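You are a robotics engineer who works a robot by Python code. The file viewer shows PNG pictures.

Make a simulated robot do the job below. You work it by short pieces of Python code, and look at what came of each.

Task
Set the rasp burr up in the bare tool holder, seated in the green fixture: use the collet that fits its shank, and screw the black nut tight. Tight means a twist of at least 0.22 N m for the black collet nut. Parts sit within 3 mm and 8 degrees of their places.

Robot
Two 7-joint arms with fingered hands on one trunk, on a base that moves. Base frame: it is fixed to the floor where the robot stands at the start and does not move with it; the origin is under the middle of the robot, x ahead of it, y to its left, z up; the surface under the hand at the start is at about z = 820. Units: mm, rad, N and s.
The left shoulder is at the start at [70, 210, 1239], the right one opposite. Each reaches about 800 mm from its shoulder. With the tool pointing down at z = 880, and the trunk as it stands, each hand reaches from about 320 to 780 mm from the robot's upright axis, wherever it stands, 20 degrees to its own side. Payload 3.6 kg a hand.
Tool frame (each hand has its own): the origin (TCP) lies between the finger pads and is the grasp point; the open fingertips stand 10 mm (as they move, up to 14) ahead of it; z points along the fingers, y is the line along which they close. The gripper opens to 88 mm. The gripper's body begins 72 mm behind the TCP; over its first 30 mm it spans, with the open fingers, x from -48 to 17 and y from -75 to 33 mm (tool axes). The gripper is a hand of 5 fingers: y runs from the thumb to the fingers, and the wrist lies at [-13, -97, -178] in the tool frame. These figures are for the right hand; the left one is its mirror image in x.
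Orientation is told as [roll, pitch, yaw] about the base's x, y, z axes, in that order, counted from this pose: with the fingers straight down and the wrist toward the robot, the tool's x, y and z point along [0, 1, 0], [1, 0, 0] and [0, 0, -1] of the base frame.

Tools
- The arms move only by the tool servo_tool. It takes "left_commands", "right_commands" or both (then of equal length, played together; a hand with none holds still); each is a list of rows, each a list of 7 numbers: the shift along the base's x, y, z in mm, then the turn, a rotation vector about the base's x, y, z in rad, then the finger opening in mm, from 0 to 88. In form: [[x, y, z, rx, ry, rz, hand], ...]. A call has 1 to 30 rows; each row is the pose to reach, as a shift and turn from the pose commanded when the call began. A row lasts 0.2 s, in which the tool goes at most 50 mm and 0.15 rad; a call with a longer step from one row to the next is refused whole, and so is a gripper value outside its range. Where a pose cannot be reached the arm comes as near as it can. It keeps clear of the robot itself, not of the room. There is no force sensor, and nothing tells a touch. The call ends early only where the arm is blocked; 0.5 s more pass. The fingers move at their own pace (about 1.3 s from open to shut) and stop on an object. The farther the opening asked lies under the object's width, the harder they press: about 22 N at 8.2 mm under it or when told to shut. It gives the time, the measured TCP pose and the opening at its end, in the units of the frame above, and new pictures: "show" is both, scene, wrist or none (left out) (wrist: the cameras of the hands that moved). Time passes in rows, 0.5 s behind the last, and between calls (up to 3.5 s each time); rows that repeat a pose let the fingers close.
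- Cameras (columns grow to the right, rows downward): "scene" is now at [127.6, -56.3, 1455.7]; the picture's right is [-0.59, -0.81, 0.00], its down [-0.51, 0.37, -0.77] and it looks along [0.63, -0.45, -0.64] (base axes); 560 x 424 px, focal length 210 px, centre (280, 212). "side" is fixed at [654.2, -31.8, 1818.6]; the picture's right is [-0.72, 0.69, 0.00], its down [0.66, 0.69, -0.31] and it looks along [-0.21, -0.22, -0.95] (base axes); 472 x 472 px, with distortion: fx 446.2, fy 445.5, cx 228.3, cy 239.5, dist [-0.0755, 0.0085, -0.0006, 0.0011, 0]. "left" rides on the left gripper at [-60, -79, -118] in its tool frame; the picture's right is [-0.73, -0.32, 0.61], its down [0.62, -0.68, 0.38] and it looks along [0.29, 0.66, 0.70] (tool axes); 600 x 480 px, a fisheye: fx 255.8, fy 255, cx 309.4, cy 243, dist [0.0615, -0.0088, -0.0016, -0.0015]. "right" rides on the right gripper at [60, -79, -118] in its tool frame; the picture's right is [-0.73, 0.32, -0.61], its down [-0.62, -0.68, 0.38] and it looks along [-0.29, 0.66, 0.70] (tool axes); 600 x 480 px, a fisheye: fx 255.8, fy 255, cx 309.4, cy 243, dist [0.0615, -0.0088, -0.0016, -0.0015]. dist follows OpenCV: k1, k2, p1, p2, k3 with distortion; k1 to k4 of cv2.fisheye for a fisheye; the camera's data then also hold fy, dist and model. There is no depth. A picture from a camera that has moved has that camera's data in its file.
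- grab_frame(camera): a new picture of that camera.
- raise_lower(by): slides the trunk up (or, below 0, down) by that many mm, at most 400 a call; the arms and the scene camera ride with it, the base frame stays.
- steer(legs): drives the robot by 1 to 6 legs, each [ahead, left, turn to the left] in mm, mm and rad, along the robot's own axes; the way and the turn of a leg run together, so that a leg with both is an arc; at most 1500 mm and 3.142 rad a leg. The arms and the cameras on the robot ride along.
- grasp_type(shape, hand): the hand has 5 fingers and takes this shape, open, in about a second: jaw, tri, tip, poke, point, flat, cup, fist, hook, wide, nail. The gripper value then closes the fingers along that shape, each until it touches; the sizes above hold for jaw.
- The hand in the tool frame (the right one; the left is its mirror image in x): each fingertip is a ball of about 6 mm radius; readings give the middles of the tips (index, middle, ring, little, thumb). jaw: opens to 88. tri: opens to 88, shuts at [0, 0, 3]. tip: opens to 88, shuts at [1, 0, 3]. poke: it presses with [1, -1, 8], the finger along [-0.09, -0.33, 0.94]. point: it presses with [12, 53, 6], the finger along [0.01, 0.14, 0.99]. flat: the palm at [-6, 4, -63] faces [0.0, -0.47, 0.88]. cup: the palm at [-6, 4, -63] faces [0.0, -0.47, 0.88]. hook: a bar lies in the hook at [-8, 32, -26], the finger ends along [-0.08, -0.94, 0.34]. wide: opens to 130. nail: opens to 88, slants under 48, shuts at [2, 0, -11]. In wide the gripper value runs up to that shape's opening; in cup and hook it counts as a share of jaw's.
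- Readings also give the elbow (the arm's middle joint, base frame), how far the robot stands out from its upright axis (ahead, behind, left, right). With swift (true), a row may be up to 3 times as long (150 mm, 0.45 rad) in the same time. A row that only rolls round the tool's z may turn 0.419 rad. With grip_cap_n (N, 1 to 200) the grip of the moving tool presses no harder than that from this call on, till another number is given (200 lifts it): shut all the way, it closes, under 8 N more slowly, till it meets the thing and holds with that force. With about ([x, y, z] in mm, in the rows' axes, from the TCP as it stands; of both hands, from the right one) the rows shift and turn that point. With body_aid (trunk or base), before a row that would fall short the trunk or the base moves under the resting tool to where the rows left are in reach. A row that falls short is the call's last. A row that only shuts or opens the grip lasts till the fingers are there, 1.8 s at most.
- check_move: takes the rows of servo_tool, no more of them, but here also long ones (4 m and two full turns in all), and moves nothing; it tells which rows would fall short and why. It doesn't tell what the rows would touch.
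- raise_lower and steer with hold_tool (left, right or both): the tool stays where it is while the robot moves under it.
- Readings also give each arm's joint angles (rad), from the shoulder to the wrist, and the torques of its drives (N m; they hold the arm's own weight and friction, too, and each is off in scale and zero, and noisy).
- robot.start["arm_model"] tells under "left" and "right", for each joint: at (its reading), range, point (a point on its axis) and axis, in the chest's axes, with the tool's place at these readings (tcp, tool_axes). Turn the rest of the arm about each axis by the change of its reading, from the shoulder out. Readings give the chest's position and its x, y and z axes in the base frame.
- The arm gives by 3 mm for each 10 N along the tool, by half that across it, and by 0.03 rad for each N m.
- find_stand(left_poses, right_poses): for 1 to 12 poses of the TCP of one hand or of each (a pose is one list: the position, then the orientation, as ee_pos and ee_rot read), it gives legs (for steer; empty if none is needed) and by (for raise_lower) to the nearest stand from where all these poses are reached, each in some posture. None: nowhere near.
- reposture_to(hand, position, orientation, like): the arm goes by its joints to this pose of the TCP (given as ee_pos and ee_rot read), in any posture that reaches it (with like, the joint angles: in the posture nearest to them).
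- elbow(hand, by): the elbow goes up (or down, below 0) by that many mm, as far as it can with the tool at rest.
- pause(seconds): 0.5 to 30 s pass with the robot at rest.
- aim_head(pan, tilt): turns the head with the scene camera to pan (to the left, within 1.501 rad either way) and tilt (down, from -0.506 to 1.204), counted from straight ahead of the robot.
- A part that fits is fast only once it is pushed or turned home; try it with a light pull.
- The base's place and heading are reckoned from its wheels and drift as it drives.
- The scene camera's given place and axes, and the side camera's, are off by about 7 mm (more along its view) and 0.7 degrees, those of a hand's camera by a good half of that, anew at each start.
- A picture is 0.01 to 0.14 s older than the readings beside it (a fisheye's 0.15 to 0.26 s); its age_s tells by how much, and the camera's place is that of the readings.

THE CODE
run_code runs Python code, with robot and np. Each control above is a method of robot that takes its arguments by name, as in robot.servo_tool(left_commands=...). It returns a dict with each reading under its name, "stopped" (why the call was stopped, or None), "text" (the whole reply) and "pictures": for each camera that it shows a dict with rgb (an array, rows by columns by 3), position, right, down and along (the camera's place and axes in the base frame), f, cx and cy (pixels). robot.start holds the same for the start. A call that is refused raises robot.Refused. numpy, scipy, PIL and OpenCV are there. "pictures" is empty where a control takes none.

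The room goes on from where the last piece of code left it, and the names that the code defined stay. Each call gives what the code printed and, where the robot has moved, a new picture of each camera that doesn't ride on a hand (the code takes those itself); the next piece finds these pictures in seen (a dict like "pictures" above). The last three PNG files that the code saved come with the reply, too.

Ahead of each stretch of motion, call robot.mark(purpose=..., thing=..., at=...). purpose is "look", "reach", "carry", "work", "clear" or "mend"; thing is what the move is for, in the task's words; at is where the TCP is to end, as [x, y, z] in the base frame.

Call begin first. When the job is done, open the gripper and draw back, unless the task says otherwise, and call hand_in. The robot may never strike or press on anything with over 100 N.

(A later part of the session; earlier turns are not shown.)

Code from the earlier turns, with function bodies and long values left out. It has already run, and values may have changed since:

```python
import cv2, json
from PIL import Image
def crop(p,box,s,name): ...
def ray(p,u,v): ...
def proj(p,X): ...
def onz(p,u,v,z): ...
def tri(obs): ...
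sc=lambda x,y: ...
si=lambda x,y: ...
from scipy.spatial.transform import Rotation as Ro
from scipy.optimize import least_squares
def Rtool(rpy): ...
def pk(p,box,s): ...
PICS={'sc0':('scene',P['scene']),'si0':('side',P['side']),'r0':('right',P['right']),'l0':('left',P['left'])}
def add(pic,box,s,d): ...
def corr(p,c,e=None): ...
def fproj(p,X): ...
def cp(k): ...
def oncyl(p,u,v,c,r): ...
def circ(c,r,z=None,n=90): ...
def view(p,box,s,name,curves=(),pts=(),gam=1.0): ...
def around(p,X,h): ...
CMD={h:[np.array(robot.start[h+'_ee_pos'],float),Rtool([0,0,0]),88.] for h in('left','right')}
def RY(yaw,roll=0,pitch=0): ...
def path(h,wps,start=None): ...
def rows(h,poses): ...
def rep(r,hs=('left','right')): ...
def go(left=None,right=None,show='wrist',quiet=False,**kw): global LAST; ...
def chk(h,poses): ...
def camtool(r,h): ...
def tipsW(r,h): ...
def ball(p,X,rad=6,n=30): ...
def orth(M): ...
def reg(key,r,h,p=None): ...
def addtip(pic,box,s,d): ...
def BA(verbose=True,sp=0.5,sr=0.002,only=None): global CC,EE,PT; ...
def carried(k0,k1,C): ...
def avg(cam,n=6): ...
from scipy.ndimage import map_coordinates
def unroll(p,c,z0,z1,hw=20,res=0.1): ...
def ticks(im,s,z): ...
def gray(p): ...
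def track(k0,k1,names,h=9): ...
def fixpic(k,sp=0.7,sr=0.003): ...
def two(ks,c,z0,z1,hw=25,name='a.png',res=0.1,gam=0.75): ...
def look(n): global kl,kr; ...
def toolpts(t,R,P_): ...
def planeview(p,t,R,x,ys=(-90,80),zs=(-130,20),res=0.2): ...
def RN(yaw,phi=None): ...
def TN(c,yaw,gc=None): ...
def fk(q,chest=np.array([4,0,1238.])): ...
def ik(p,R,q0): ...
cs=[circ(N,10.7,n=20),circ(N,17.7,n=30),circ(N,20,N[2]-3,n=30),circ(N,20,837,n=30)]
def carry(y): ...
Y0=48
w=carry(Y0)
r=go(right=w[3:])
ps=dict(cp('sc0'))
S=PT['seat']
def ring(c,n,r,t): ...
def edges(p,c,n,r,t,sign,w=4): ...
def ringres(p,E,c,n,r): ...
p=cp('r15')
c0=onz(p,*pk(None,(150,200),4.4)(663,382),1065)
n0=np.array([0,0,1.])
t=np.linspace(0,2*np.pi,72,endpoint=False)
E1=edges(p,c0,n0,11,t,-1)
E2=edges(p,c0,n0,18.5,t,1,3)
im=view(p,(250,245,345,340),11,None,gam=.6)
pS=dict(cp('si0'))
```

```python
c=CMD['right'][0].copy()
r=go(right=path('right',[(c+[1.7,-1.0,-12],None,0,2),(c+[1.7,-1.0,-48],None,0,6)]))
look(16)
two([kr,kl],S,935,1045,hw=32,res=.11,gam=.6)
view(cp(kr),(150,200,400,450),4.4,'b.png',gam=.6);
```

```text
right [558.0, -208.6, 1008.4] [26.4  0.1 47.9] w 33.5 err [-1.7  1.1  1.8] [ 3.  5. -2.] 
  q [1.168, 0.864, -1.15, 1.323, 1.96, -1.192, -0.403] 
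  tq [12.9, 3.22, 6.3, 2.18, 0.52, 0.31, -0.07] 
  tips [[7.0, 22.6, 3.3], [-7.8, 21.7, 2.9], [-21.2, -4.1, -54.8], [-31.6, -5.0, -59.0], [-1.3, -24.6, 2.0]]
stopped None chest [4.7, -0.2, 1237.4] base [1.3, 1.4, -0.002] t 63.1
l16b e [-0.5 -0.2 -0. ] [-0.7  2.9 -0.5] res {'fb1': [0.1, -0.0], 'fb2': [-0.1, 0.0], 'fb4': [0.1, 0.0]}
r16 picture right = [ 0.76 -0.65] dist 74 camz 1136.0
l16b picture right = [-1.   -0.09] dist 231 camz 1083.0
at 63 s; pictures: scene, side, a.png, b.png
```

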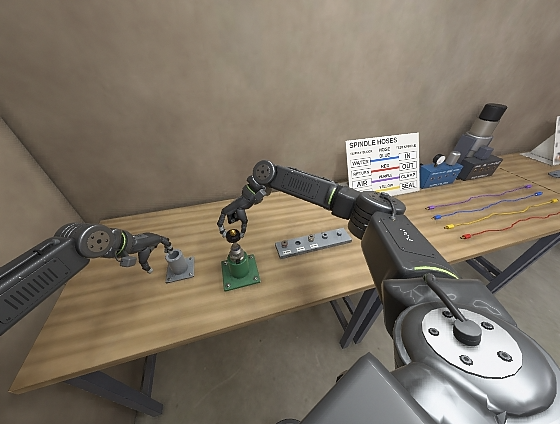

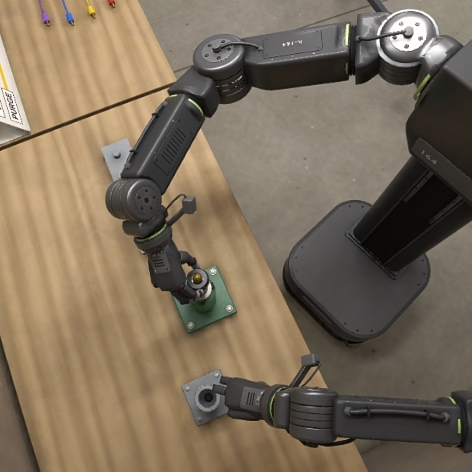

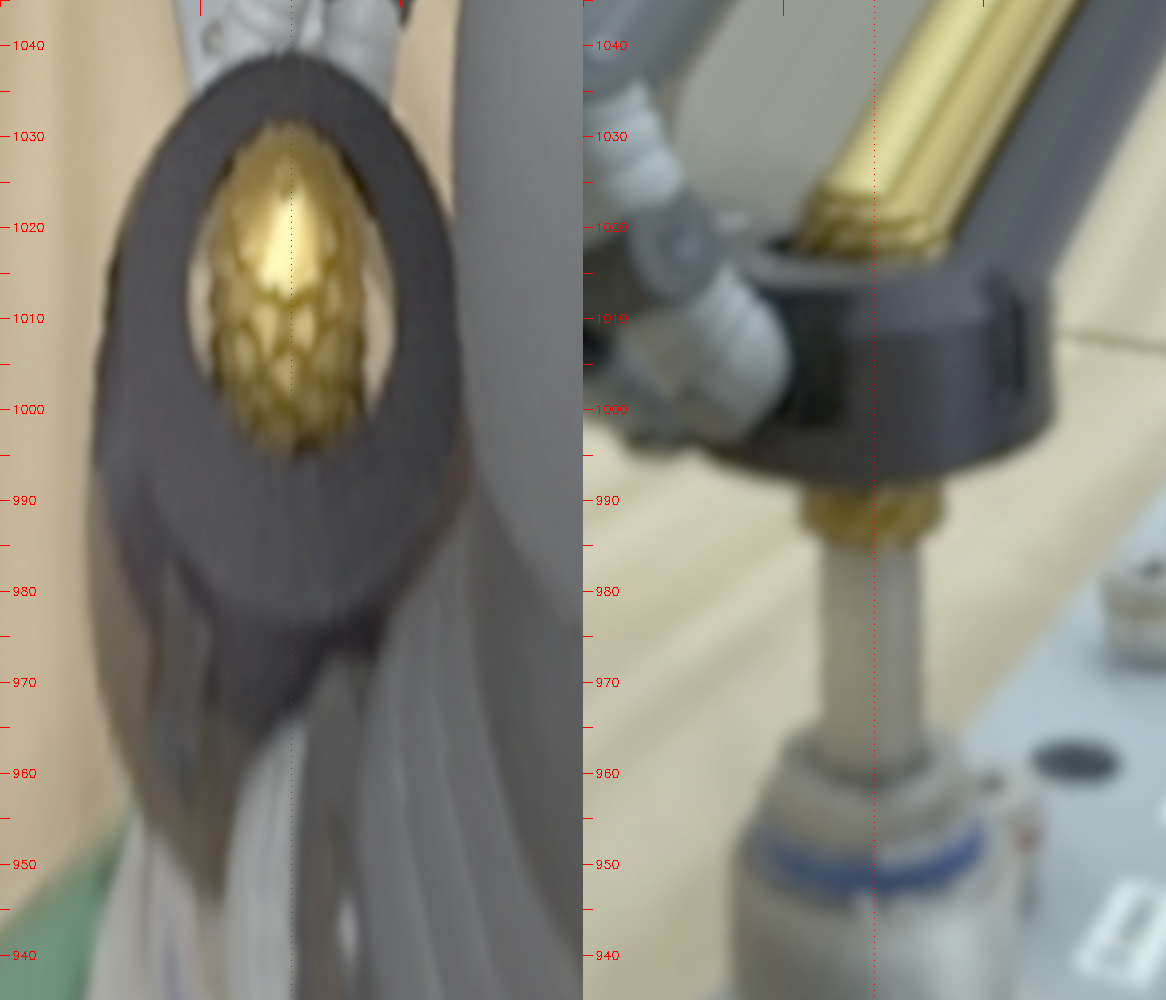

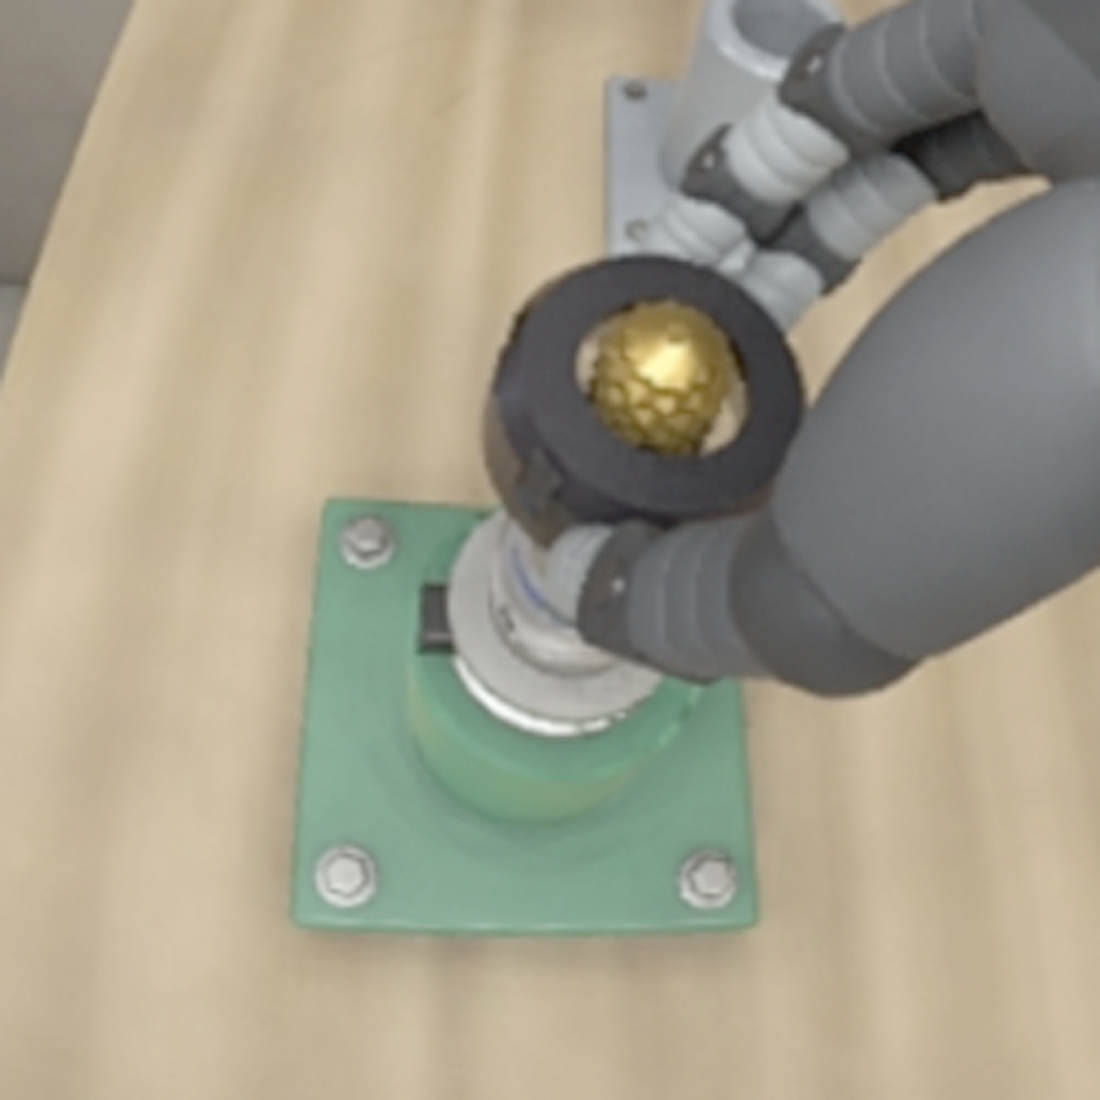

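```python
add('r16',(150,200),4.4,dict(fb1=(367,540),fb2=(346,875),fb3=(709,876),sb2=(633,90),sb1=(637,229)))
fixpic('r16')
def nutc(c,n,H_=20.5,ro=20.3,rt=18.0,rh=11.0,m=48):
    t=np.linspace(0,2*np.pi,m,endpoint=False);n=np.array(n,float);n/=np.linalg.norm(n);c=np.array(c,float)
    return [ring(c,n,rh,t),ring(c,n,rt,t),ring(c-3*n,n,ro,t),ring(c-H_*n,n,ro,t)]
cN=np.array([S[0],S[1],1018.5])
a=view(cp('r16'),(250,245,345,340),11,'a.png',nutc(cN,[0,0,1])+[ball(cp('r16'),np.array([S[0]+.3,S[1],1019.5]),8)],gam=.55)
b=view(cp(kl),(350,0,430,55),14,'b.png',nutc(cN,[0,0,1]),gam=.55)
```

```text
r16 e [-0.1  0.   2. ] [ 3.8 -0.8 -5.6] res {'fb1': [-0.4, -0.5], 'fb2': [-0.0, 0.1], 'fb3': [0.1, 0.2], 'sb2': [-0.0, -0.1], 'sb1': [0.3, 0.2]}
at 63 s; pictures: a.png, b.png
```

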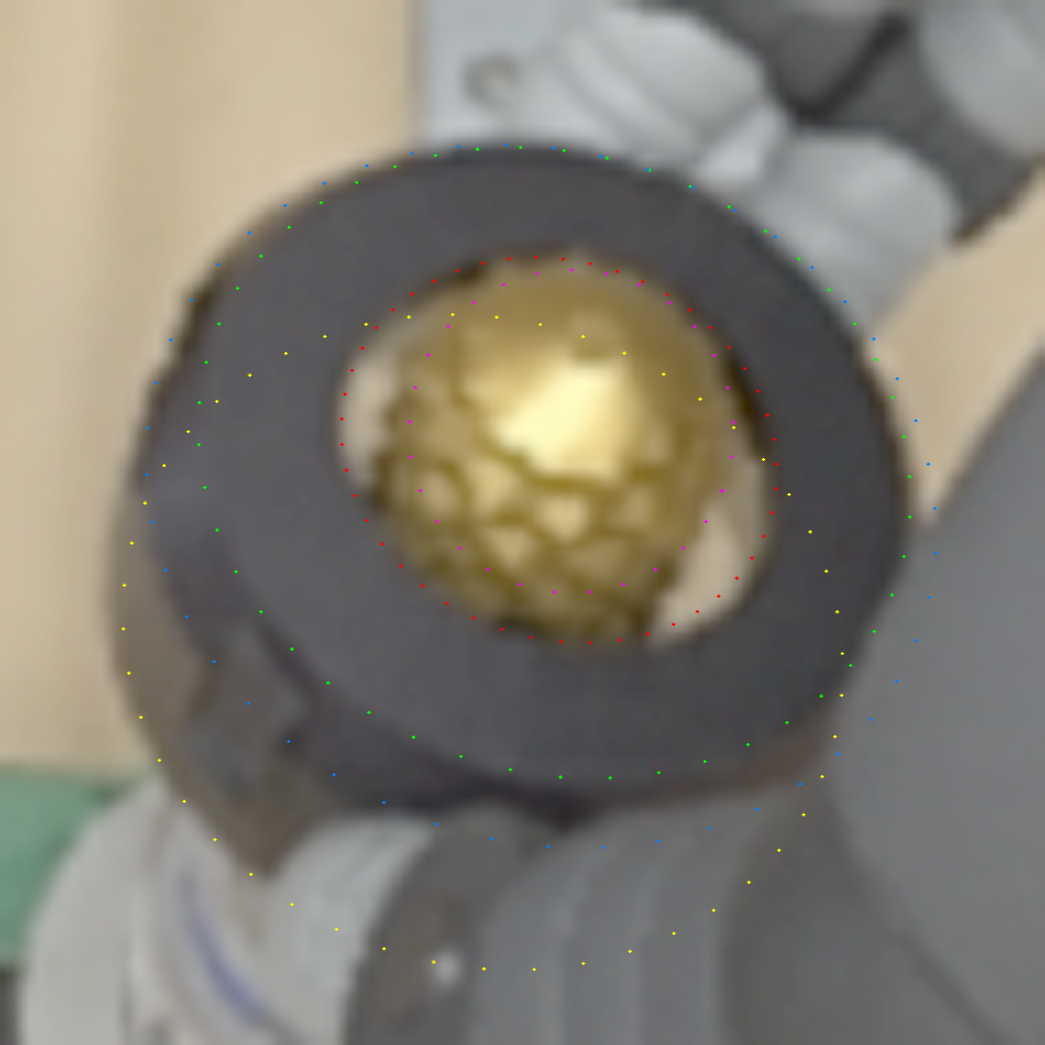

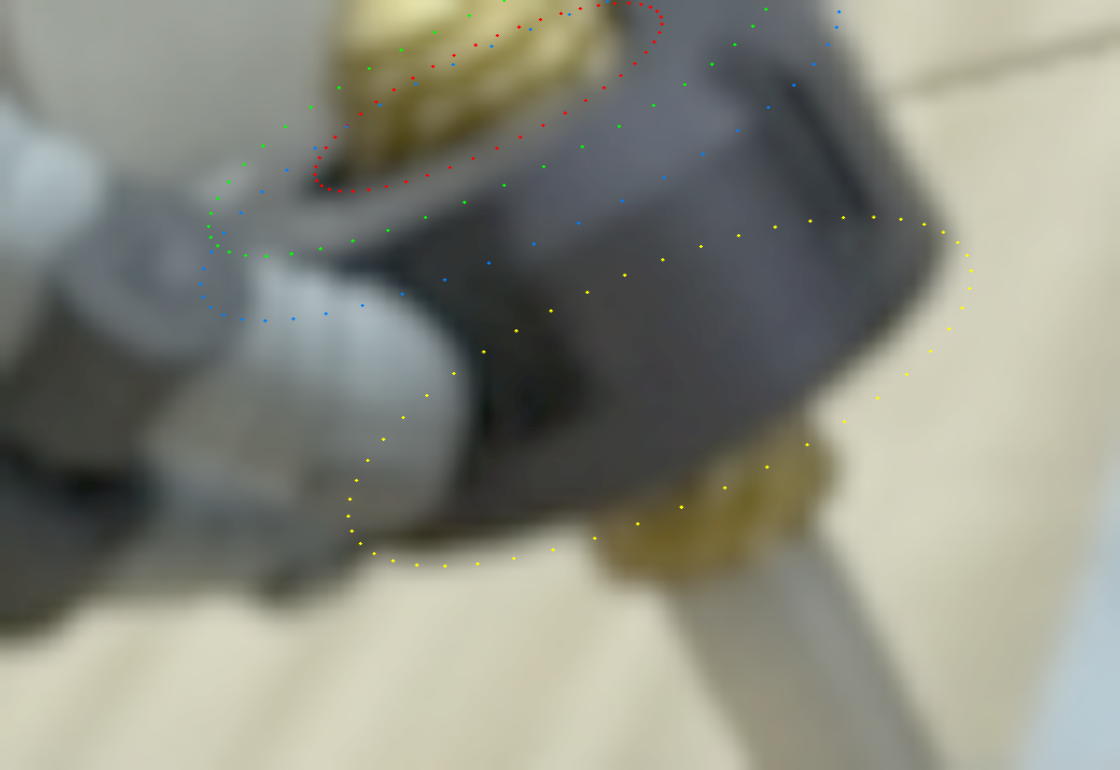

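```python
pR,pL=cp('r16'),cp(kl)
fR=pk(None,(250,245),11);fL=pk(None,(350,0),14)
def rays(p,pts): return np.array([ray(p,*q)[1] for q in pts])
hole=rays(pR,[fR(*q) for q in[(345,400),(341,440),(352,490),(385,548),(430,595),(495,630),(565,648),(620,648),(690,628),(738,592),(764,540),(768,490)]])
topo=rays(pR,[fR(*q) for q in[(400,157),(470,143),(540,143),(610,156),(680,180),(750,222),(815,282),(865,348),(897,420),(912,490)]])
topn=rays(pR,[fR(*q) for q in[(265,625),(310,680),(400,742),(500,777),(600,785)]])
botR=rays(pR,[fR(*q) for q in[(108,590),(112,650),(130,715),(165,780),(215,838)]])
botL=rays(pL,[fL(*q) for q in[(400,548),(470,545),(540,530),(590,514),(700,463),(805,402),(860,358),(915,303),(940,265)]])
holeL=rays(pL,[fL(*q) for q in[(320,196),(350,190)]])
topL=rays(pL,[fL(*q) for q in[(300,252),(380,228),(450,200),(520,172),(600,130)]])
def f(x):
    c=x[:3];n=np.array([x[3],x[4],1.]);n/=np.linalg.norm(n);Hh,ro,rt,rh=x[5:9]
    return np.r_[ringres(pR,hole,c,n,rh),ringres(pR,topo,c,n,rt+x[9]),ringres(pR,topn,c,n,rt)*.5,ringres(pR,botR,c-Hh*n,n,ro),.4*ringres(pL,botL,c-Hh*n,n,ro),.2*ringres(pL,topL,c,n,rt),(ro-20)*.5,x[9]*.5]
s=least_squares(f,[S[0],S[1],1019,0,0,20,20,18,11,0]);print(s.x,np.sqrt(np.diag(np.linalg.inv(s.jac.T@s.jac)))*.25,np.abs(s.fun).max(),S)
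x=s.x
view(pR,(250,245,345,340),11,'a.png',nutc(x[:3],[x[3],x[4],1],x[5],x[6],x[7],x[8]),gam=.55)
view(pL,(350,0,430,55),14,'b.png',nutc(x[:3],[x[3],x[4],1],x[5],x[6],x[7],x[8]),gam=.55);
```

```text
[ 555.247 -207.741 1018.444    0.064   -0.024   19.001   20.077   18.406   11.107    0.143] [0.118 0.122 0.234 0.011 0.011 0.271 0.239 0.23  0.107 0.297] 0.45606307868076645 [ 555.289 -207.496  952.624]
at 63 s; pictures: a.png, b.png
```

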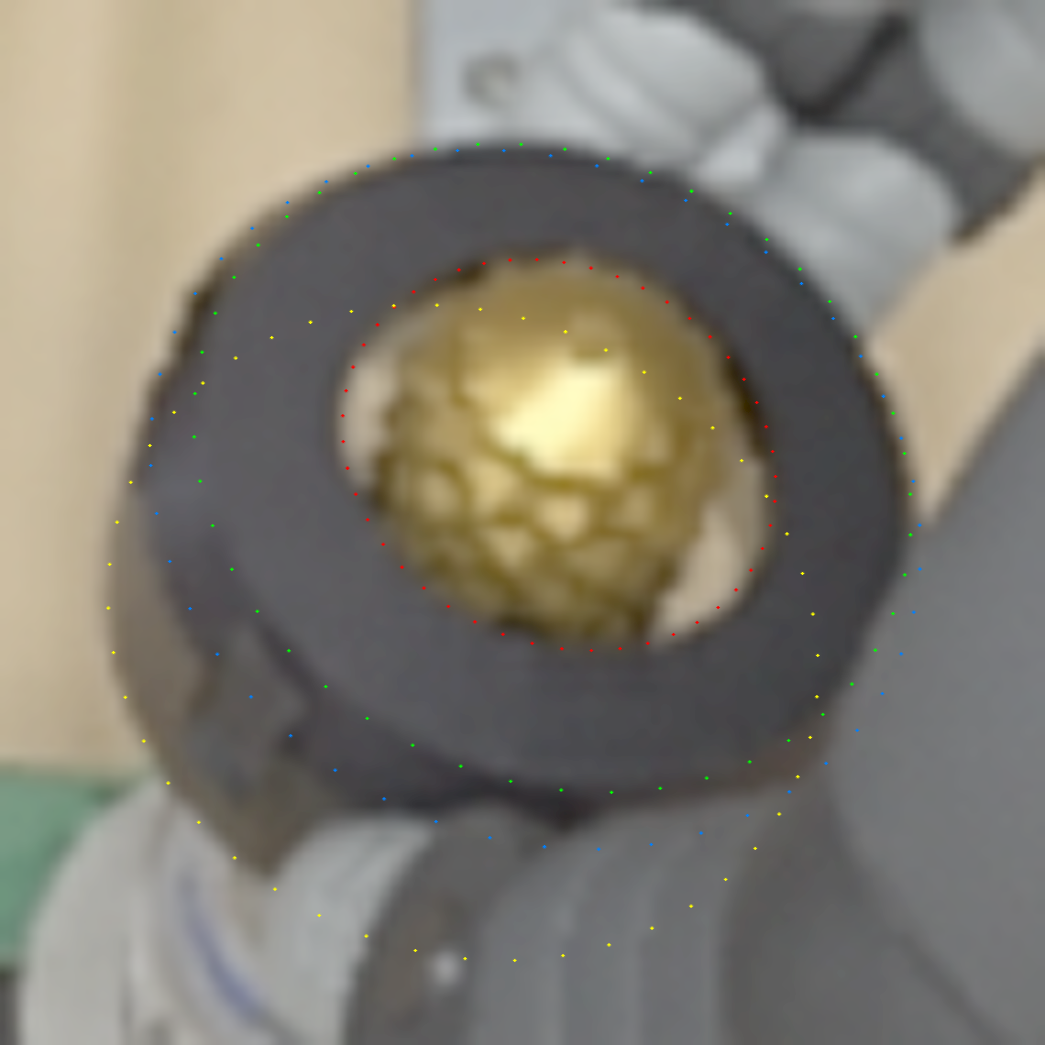

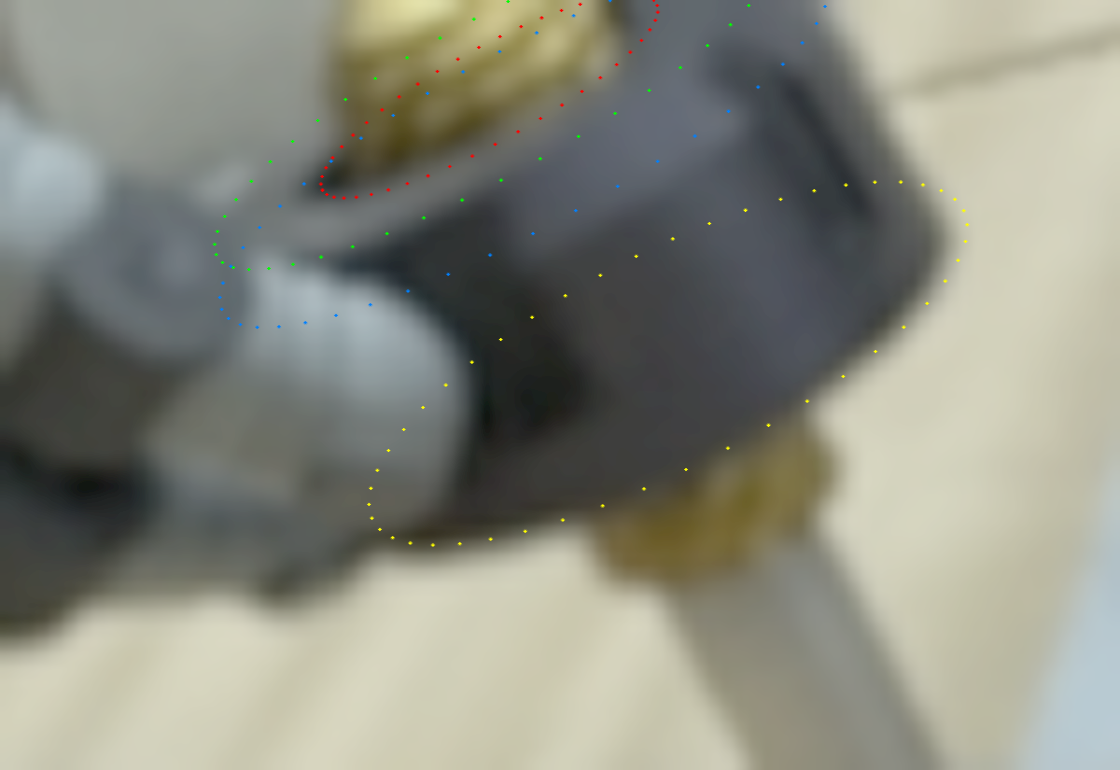

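```python
c=CMD['right'][0].copy()
Rn=Ro.from_rotvec([-0.025,-0.04,0]).as_matrix()@CMD['right'][1]
r=go(right=path('right',[(c+[0.6,0,-16],Rn,0,3),(c+[0.6,0,-44],None,0,4,True)]))
look(17)
two([kr,kl],S,915,1025,hw=32,res=.11,gam=.6)
view(cp(kr),(150,200,400,450),4.4,'b.png',gam=.6);
```

```text
right [557.6, -209.3, 964.8] [23.4 -0.3 48. ] w 33.5 err [-2.7  0.4  2.2] [-1.  2. -1.] 
  q [1.089, 0.859, -1.155, 1.321, 1.909, -1.105, -0.466] 
  tq [12.46, 3.4, 5.74, 1.62, 0.4, 0.18, -0.08] 
  tips [[7.0, 22.6, 3.3], [-6.1, 21.8, 3.2], [-21.2, -4.1, -54.8], [-31.6, -5.0, -59.0], [0.0, -24.3, 2.3]]
stopped None chest [4.7, -0.1, 1237.4] base [1.3, 1.4, -0.002] t 64.8
l17b e [-0.6 -0.2 -0. ] [-0.6  3.  -0.3] res {'fb1': [0.2, -0.1], 'fb2': [-0.1, 0.1], 'fb4': [0.0, 0.0]}
r17 picture right = [ 0.7  -0.71] dist 76 camz 1091.0
l17b picture right = [-1.   -0.09] dist 231 camz 1083.0
at 65 s; pictures: scene, side, a.png, b.png
```

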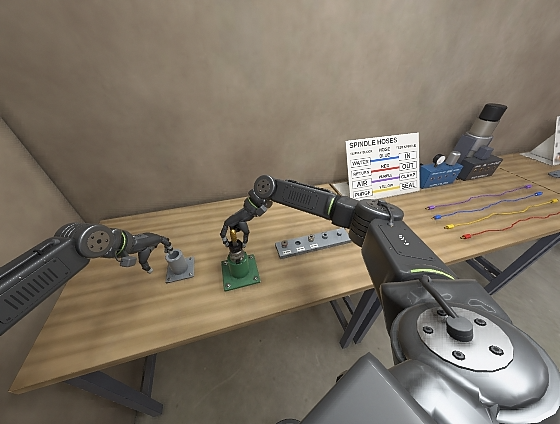

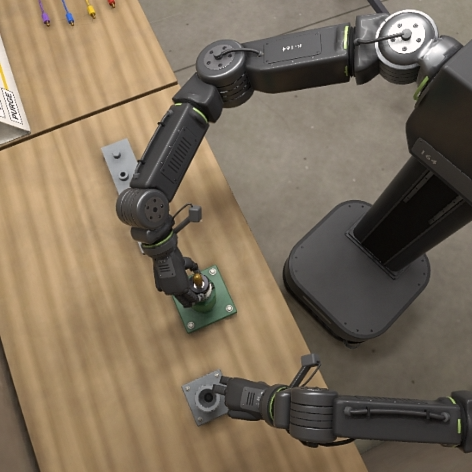

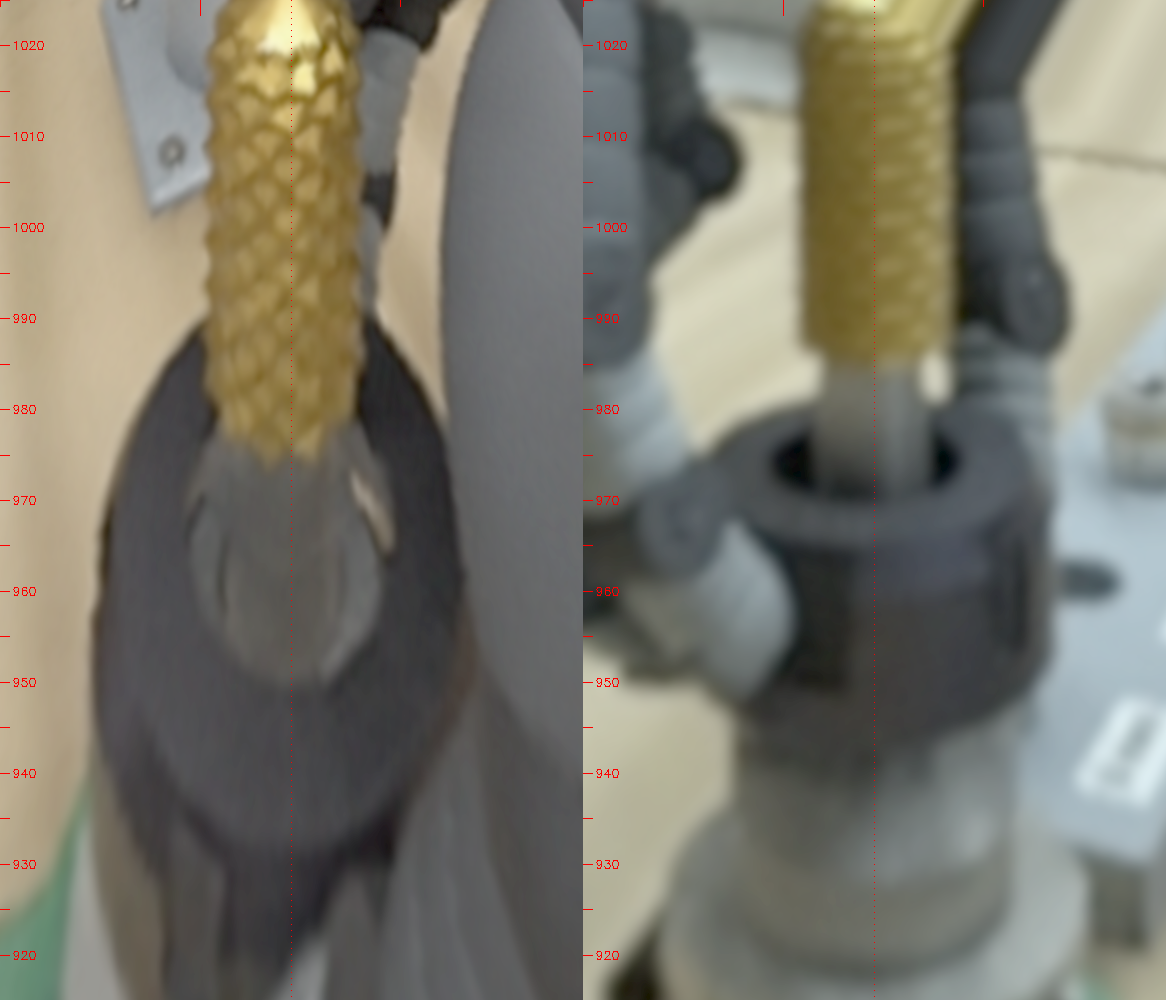

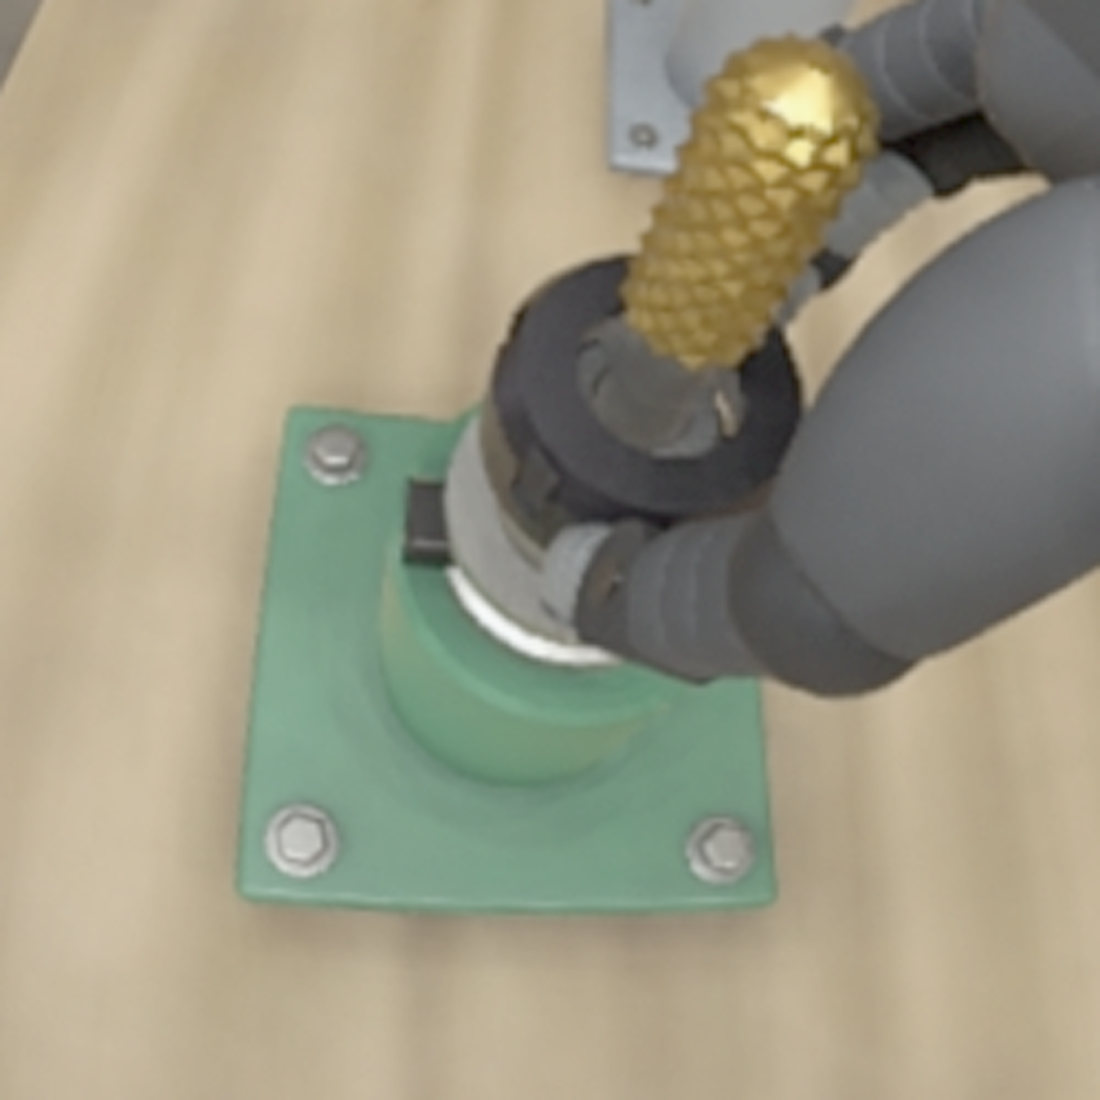

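```python
c=CMD['right'][0].copy()
r=go(right=path('right',[(c+[-0.7,0.6,-1.5],None,0,1),(c+[-0.7,0.6,-8.5],None,0,3)]))
look(18)
two([kr,kl],S,915,1005,hw=32,res=.11,gam=.6)
```

```text
right [558.7, -206.8, 958.9] [23.1 -0.5 47.8] w 34.5 err [-0.9  2.3  4.8] [-2. -2. -3.] 
  q [1.077, 0.848, -1.154, 1.311, 1.906, -1.096, -0.478] 
  tq [10.12, 2.76, 4.24, 1.85, 0.05, -0.23, -0.14] 
  tips [[7.0, 22.6, 3.3], [-6.8, 21.0, 1.5], [-21.2, -4.1, -54.8], [-31.6, -5.0, -59.0], [0.0, -24.3, 2.3]]
stopped None chest [3.3, -0.5, 1236.8] base [1.3, 1.4, -0.002] t 65.9
l18b e [-0.5 -0.3 -0.3] [0.8 2.5 0. ] res {'fb1': [0.1, -0.1], 'fb2': [-0.2, 0.1], 'fb4': [0.1, 0.0]}
r18 picture right = [ 0.69 -0.73] dist 74 camz 1085.0
l18b picture right = [-1.   -0.09] dist 231 camz 1084.0
at 66 s; pictures: scene, side, a.png
```

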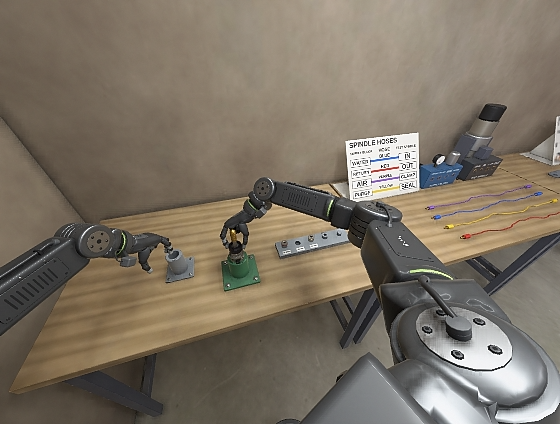

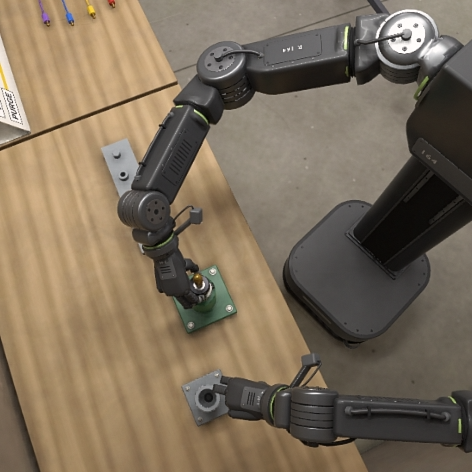

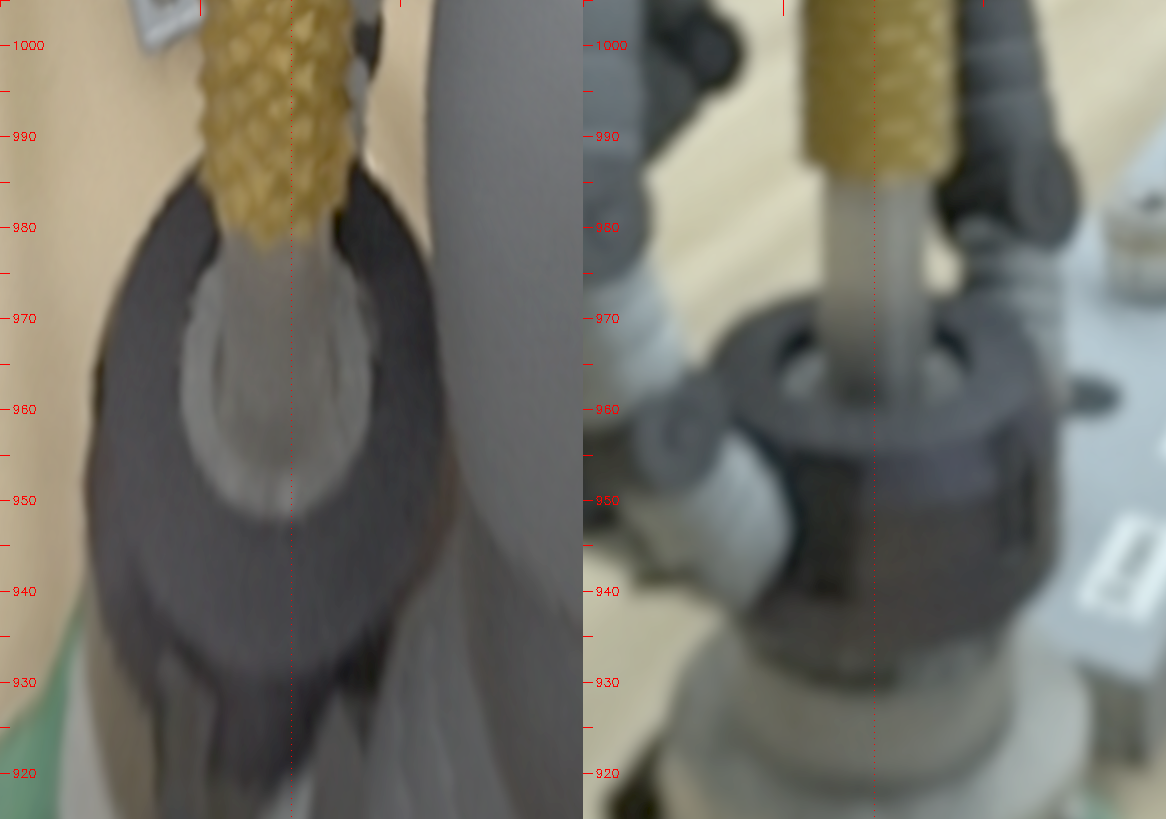

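```python
A=np.array([557.3,-208.0,0])
def turn(deg,n,dz=0,g=None,start=None,ease=True,ax=None):
    p,R,g0=start or CMD['right'];out=[];ax=A if ax is None else ax
    for i in range(1,n+1):
        t=i/n
        if ease: t=0.7*t+0.3*(3*t*t-2*t**3)
        Q=Ro.from_rotvec([0,0,np.radians(deg)*t]).as_matrix()
        out.append((ax+Q@(p-ax)+[0,0,dz*t],Q@R,g0 if g is None else g))
    return out
def wrench(r,r0):
    q=np.array(r['right_joint angles']);p,R,pts,axs=fk(q);c=np.array([S[0],S[1],955.])
    J=np.hstack([np.cross(axs,(c-pts)/1000),axs]);d=np.array(r['right_joint torques'])-np.array(r0['right_joint torques'])
    w=1/np.array([.4,.4,.3,.3,.06,.06,.03]);return np.linalg.lstsq(J*w[:,None],d*w,rcond=None)[0]
def nutview(ks,name='b.png'):
    Image.fromarray(np.hstack([view(PICS[k][1],(245,245,345,350),6,None,gam=.5) for k in ks])).save(name)
w=turn(-100,14,dz=-0.6)
chk('right',w)
robot.mark(purpose='work',thing='black collet nut',at=list(map(float,w[-1][0].round(0))))
r=go(right=w)
look(19)
two([kr,kl],S,915,1005,hw=32,res=.11,gam=.6)
nutview(['r18','r19'])
```

```text
every row is in reach
right fingertips at the last pose, as now bent (base frame): [[574.0, -222.0, 955.0], [563.0, -229.0, 951.0], [519.0, -231.0, 997.0], [510.0, -237.0, 997.0], [539.0, -189.0, 953.0]]
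right [553.0, -210.0, 957.2] [ 23.5  -0.6 -51.8] w 33.3 err [-2.8  0.1  3.7] [ 0. -5.  3.] 
  q [1.325, 0.876, -1.681, 1.977, 0.529, -1.415, 2.328] 
  tq [9.71, 0.53, 4.68, 1.36, -0.23, 0.03, -0.05] 
  tips [[5.8, 21.9, 2.7], [-6.6, 21.9, 2.7], [-21.2, -4.1, -54.8], [-31.6, -5.0, -59.0], [-0.3, -26.5, 2.6]]
stopped None chest [2.9, -1.0, 1240.0] base [1.3, 1.5, -0.002] t 69.4
low fb1 0.7194067102265466
l19b e [-0.5  0.1 -0.2] [ 0.9  2.7 -1.4] res {'fb2': [-0.0, -0.0], 'fb4': [0.1, 0.0]}
r19 picture right = [-0.82 -0.57] dist 76 camz 1083.0
l19b picture right = [-1.   -0.09] dist 232 camz 1084.0
at 69 s; pictures: scene, side, a.png, b.png
```

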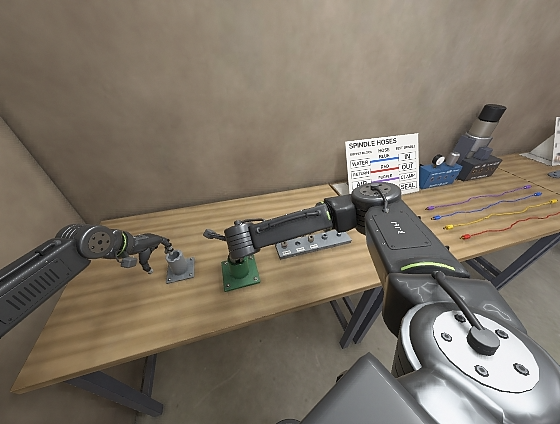

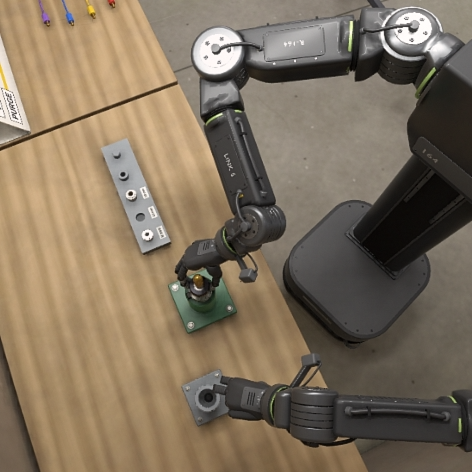

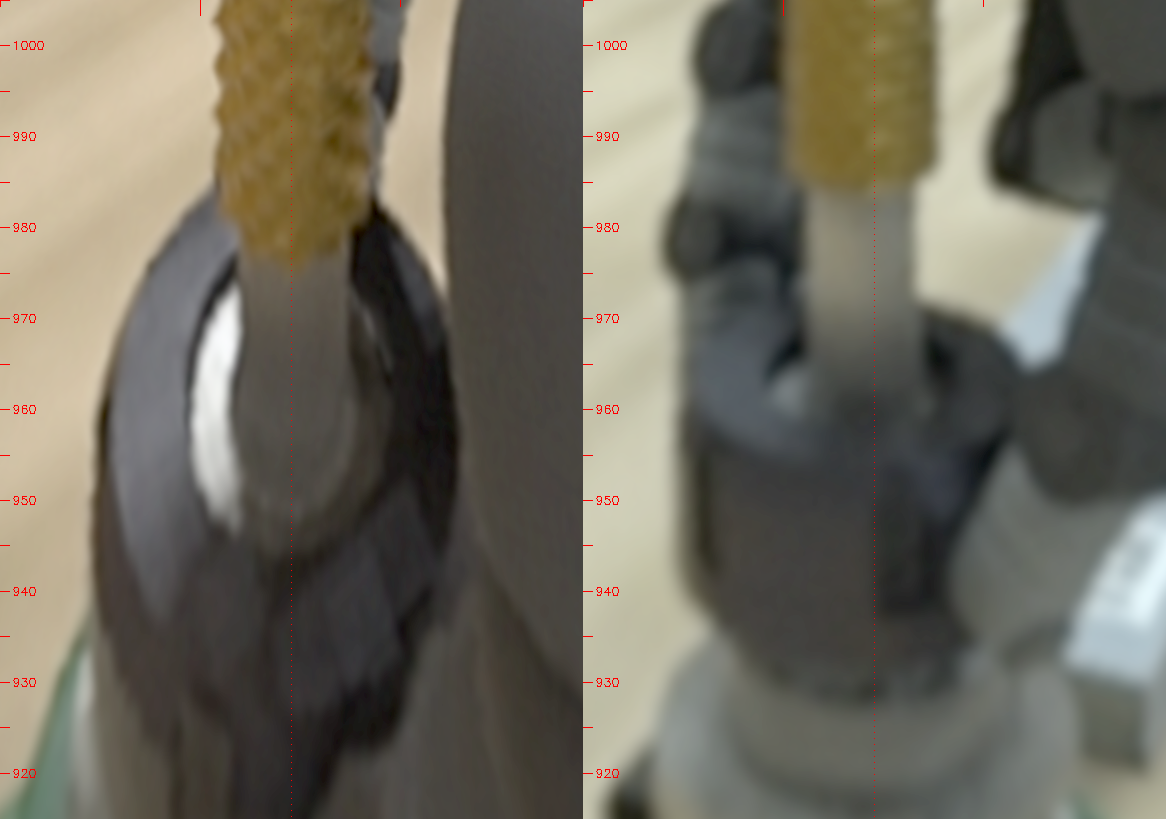

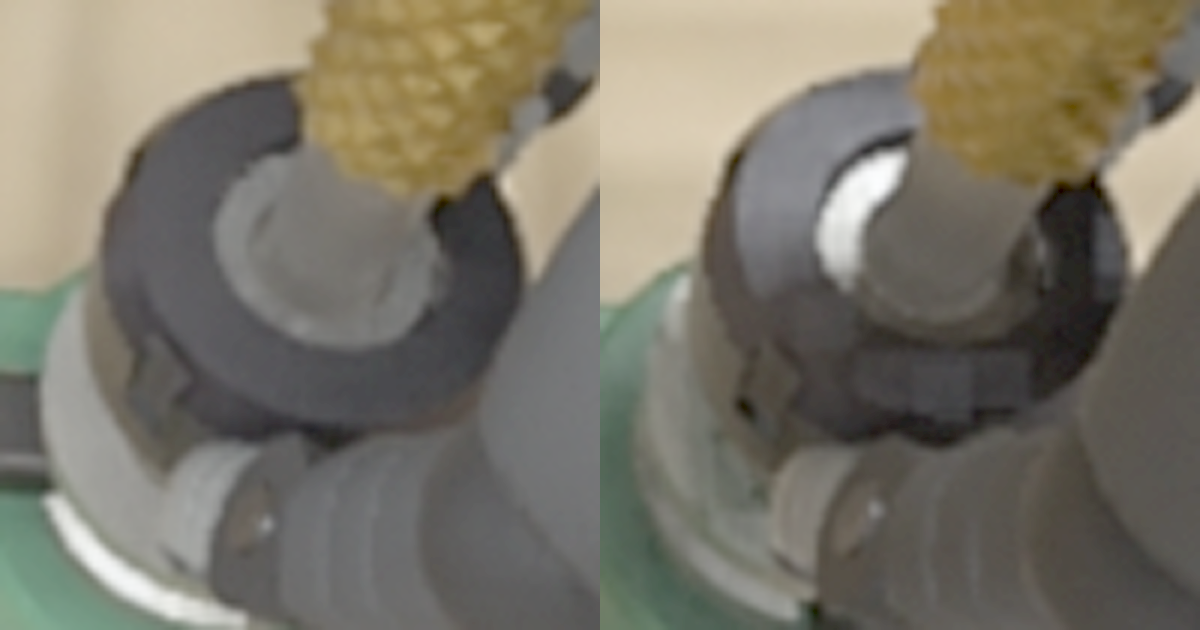

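```python
def stab(k0,k1,box=(415,110,480,180)):
    a,b=gray(PICS[k0][1]),gray(PICS[k1][1]);x0,y0,x1,y1=box
    W=np.array([[1,0,x0],[0,1,y0]],np.float32)
    cc,W=cv2.findTransformECC(a[y0:y1,x0:x1].copy(),b,W,cv2.MOTION_TRANSLATION,(3,200,1e-6),None,1)
    d=W[:,2]-[x0,y0];q=dict(cp(k0));q['rgb']=PICS[k1][1]['rgb'];q['cx']=q['cx']+d[0];q['cy']=q['cy']+d[1];return q,cc,d
def lefts(ks,name='a.png',z0=895,z1=1000,hw=30,res=.125):
    ims=[]
    for k in ks:
        q,cc,d=stab('l17b',k,(404,108,470,172));im,s,z=unroll(q,S,z0,z1,hw,res);im=ticks((255*(im/255.)**.55).astype(np.uint8),s,z);im[::6,len(s)//2]=(255,0,0)
        for zz in(930,955,985): im[np.argmin(abs(z-zz)),::6]=(0,255,0)
        ims.append(im);print(k,round(cc,3),d.round(2))
    Image.fromarray(np.hstack(ims)).save(name)
lefts(['l12b','l18b','l19b'])
view(cp('r19'),(100,170,400,470),3.6,'b.png',[circ(PT[k],3,n=12) for k in('fb1','fb2','fb3','fb4')],gam=.6);
```

```text
l12b 0.965 [0.13 0.04]
l18b 0.998 [0.14 0.01]
l19b 0.918 [0.59 0.84]
at 69 s; pictures: a.png, b.png
```

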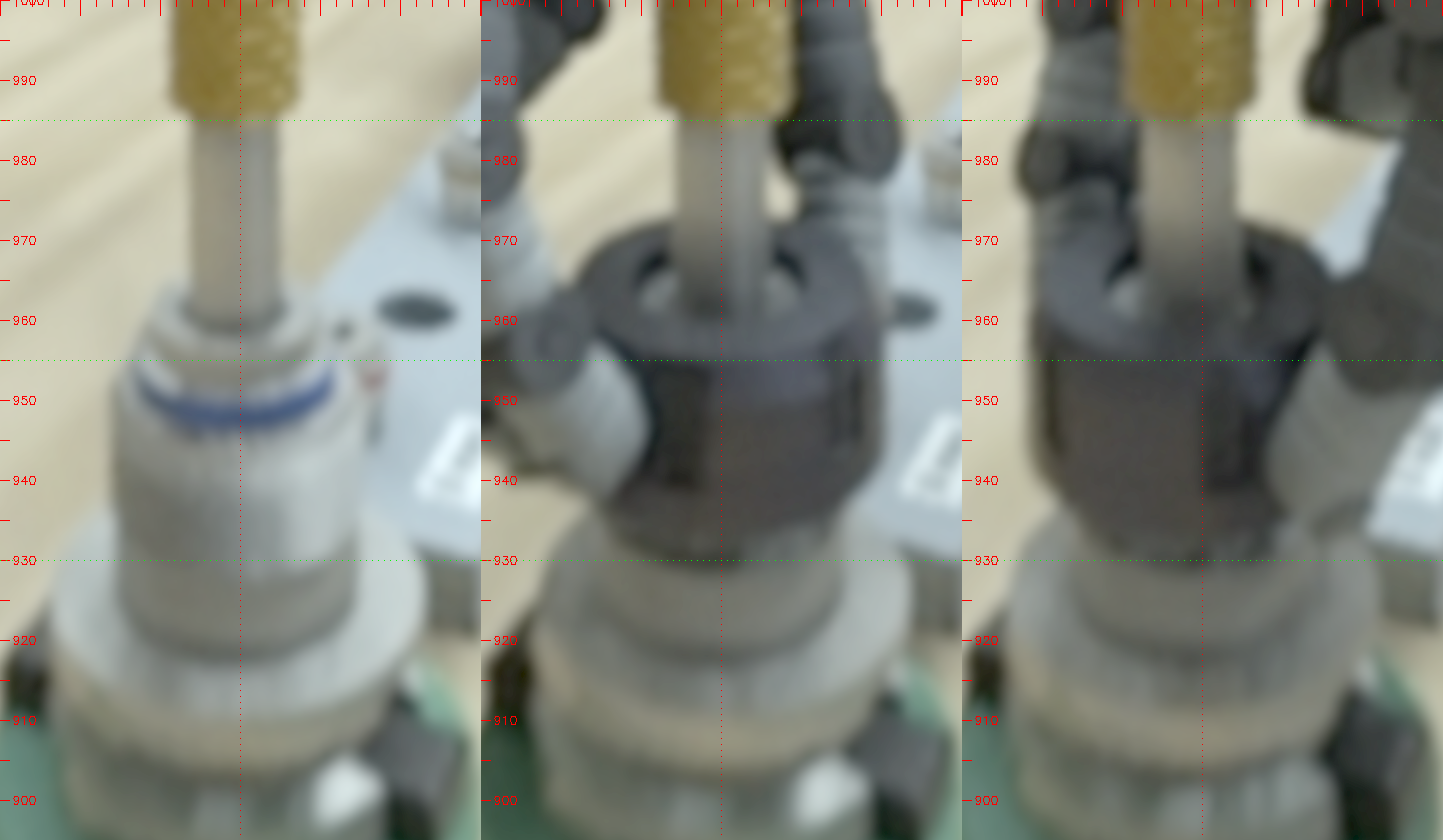

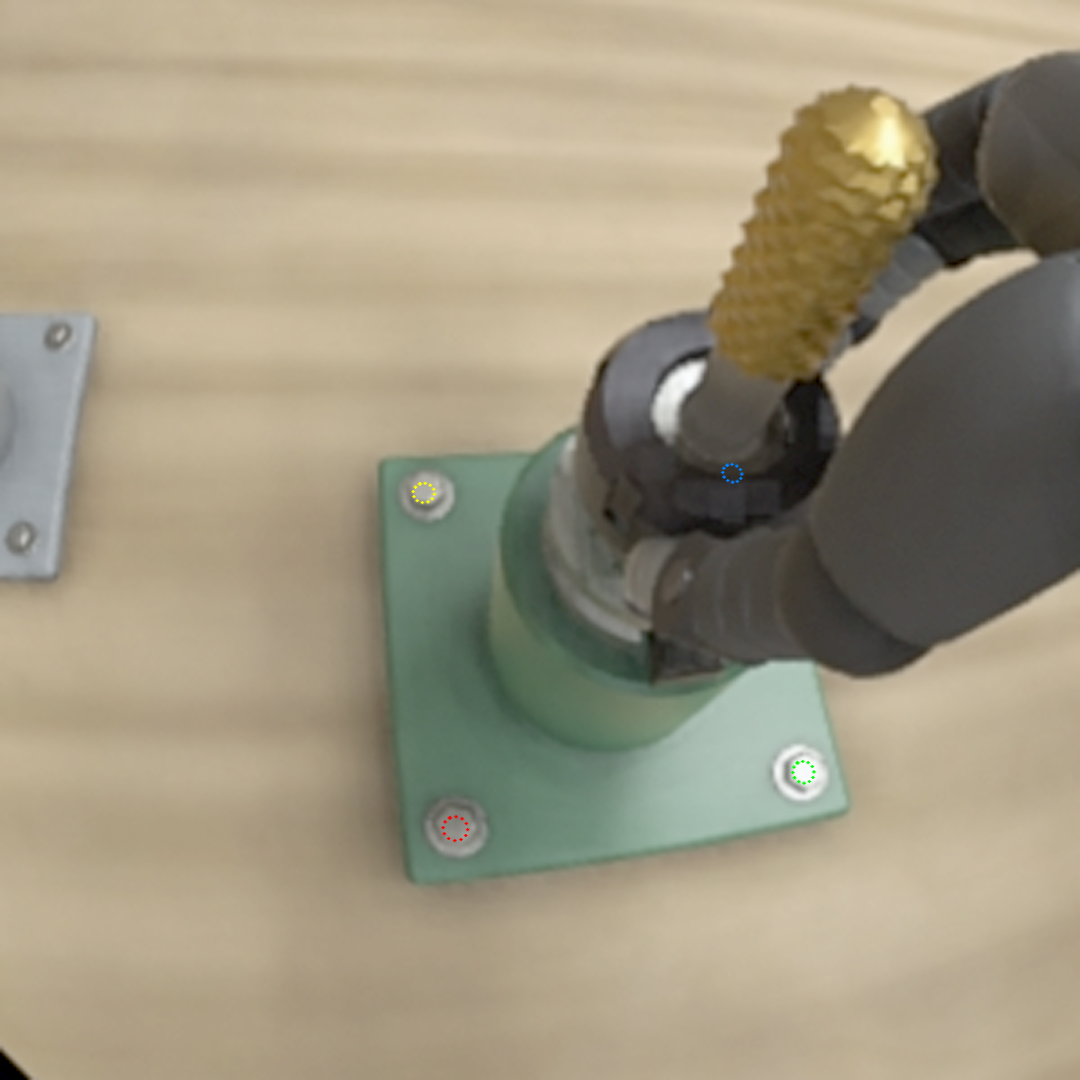

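```python
A=np.array([556.4,-208.0,0]);PHI=np.radians(25);GC=np.array([0,-0.8,3.0])
def NP(yaw,z): return TN([A[0],A[1],z],yaw),RN(yaw)
def back(y0,y1,z,n=14,op=54):
    p0,R0_,_=CMD['right'];pa,Ra=NP(y0,z);dp=p0-pa;dr=Ro.from_matrix(R0_@Ra.T).as_rotvec()
    out=[(p0+[0,0,0.5],R0_,op-6)]
    for i in range(1,n+1):
        t=i/n;t=0.8*t+0.2*(3*t*t-2*t**3);p,R=NP(y0+(y1-y0)*t,z);k=max(0,1-i/3)
        out.append((p+dp*k,Ro.from_rotvec(dr*k).as_matrix()@R,op if i<n else op-5))
    return out+[(out[-1][0],out[-1][1],0)]
w=back(-52,56,952.3)
chk('right',w)
robot.mark(purpose='work',thing='black collet nut',at=list(map(float,w[-1][0].round(0))))
r=go(right=w,grip_cap_n=12)
look(20)
lefts(['l18b','l19b',kl]);nutview(['r19',kr])
```

```text
every row is in reach
right fingertips at the last pose, as now bent (base frame): [[563.0, -185.0, 956.0], [572.0, -192.0, 951.0], [589.0, -234.0, 998.0], [598.0, -241.0, 997.0], [541.0, -228.0, 954.0]]
right [555.5, -207.2, 956.1] [25.3 -0.1 56.1] w 35.5 err [-2.4  0.8  1.1] [3. 3. 3.] 
  q [1.358, 0.806, -1.621, 1.171, 2.295, -1.08, -0.752] 
  tq [14.01, 2.24, 5.49, 0.31, 0.43, -0.02, -0.08] 
  tips [[6.6, 23.6, 2.8], [-7.1, 24.4, 2.6], [-20.8, -6.0, -51.3], [-29.7, -7.5, -55.8], [0.1, -25.5, 1.6]]
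stopped None chest [4.9, -1.6, 1237.4] base [1.3, 1.4, -0.002] t 75.2
l20b e [-0.6 -0.2 -0. ] [-0.5  2.8 -1.5] res {'fb1': [0.1, -0.1], 'fb2': [-0.0, 0.1], 'fb4': [0.0, 0.0]}
l18b 0.998 [0.14 0.01]
l19b 0.918 [0.59 0.84]
l20b 0.989 [-0.    0.37]
at 75 s; pictures: scene, side, a.png, b.png
```

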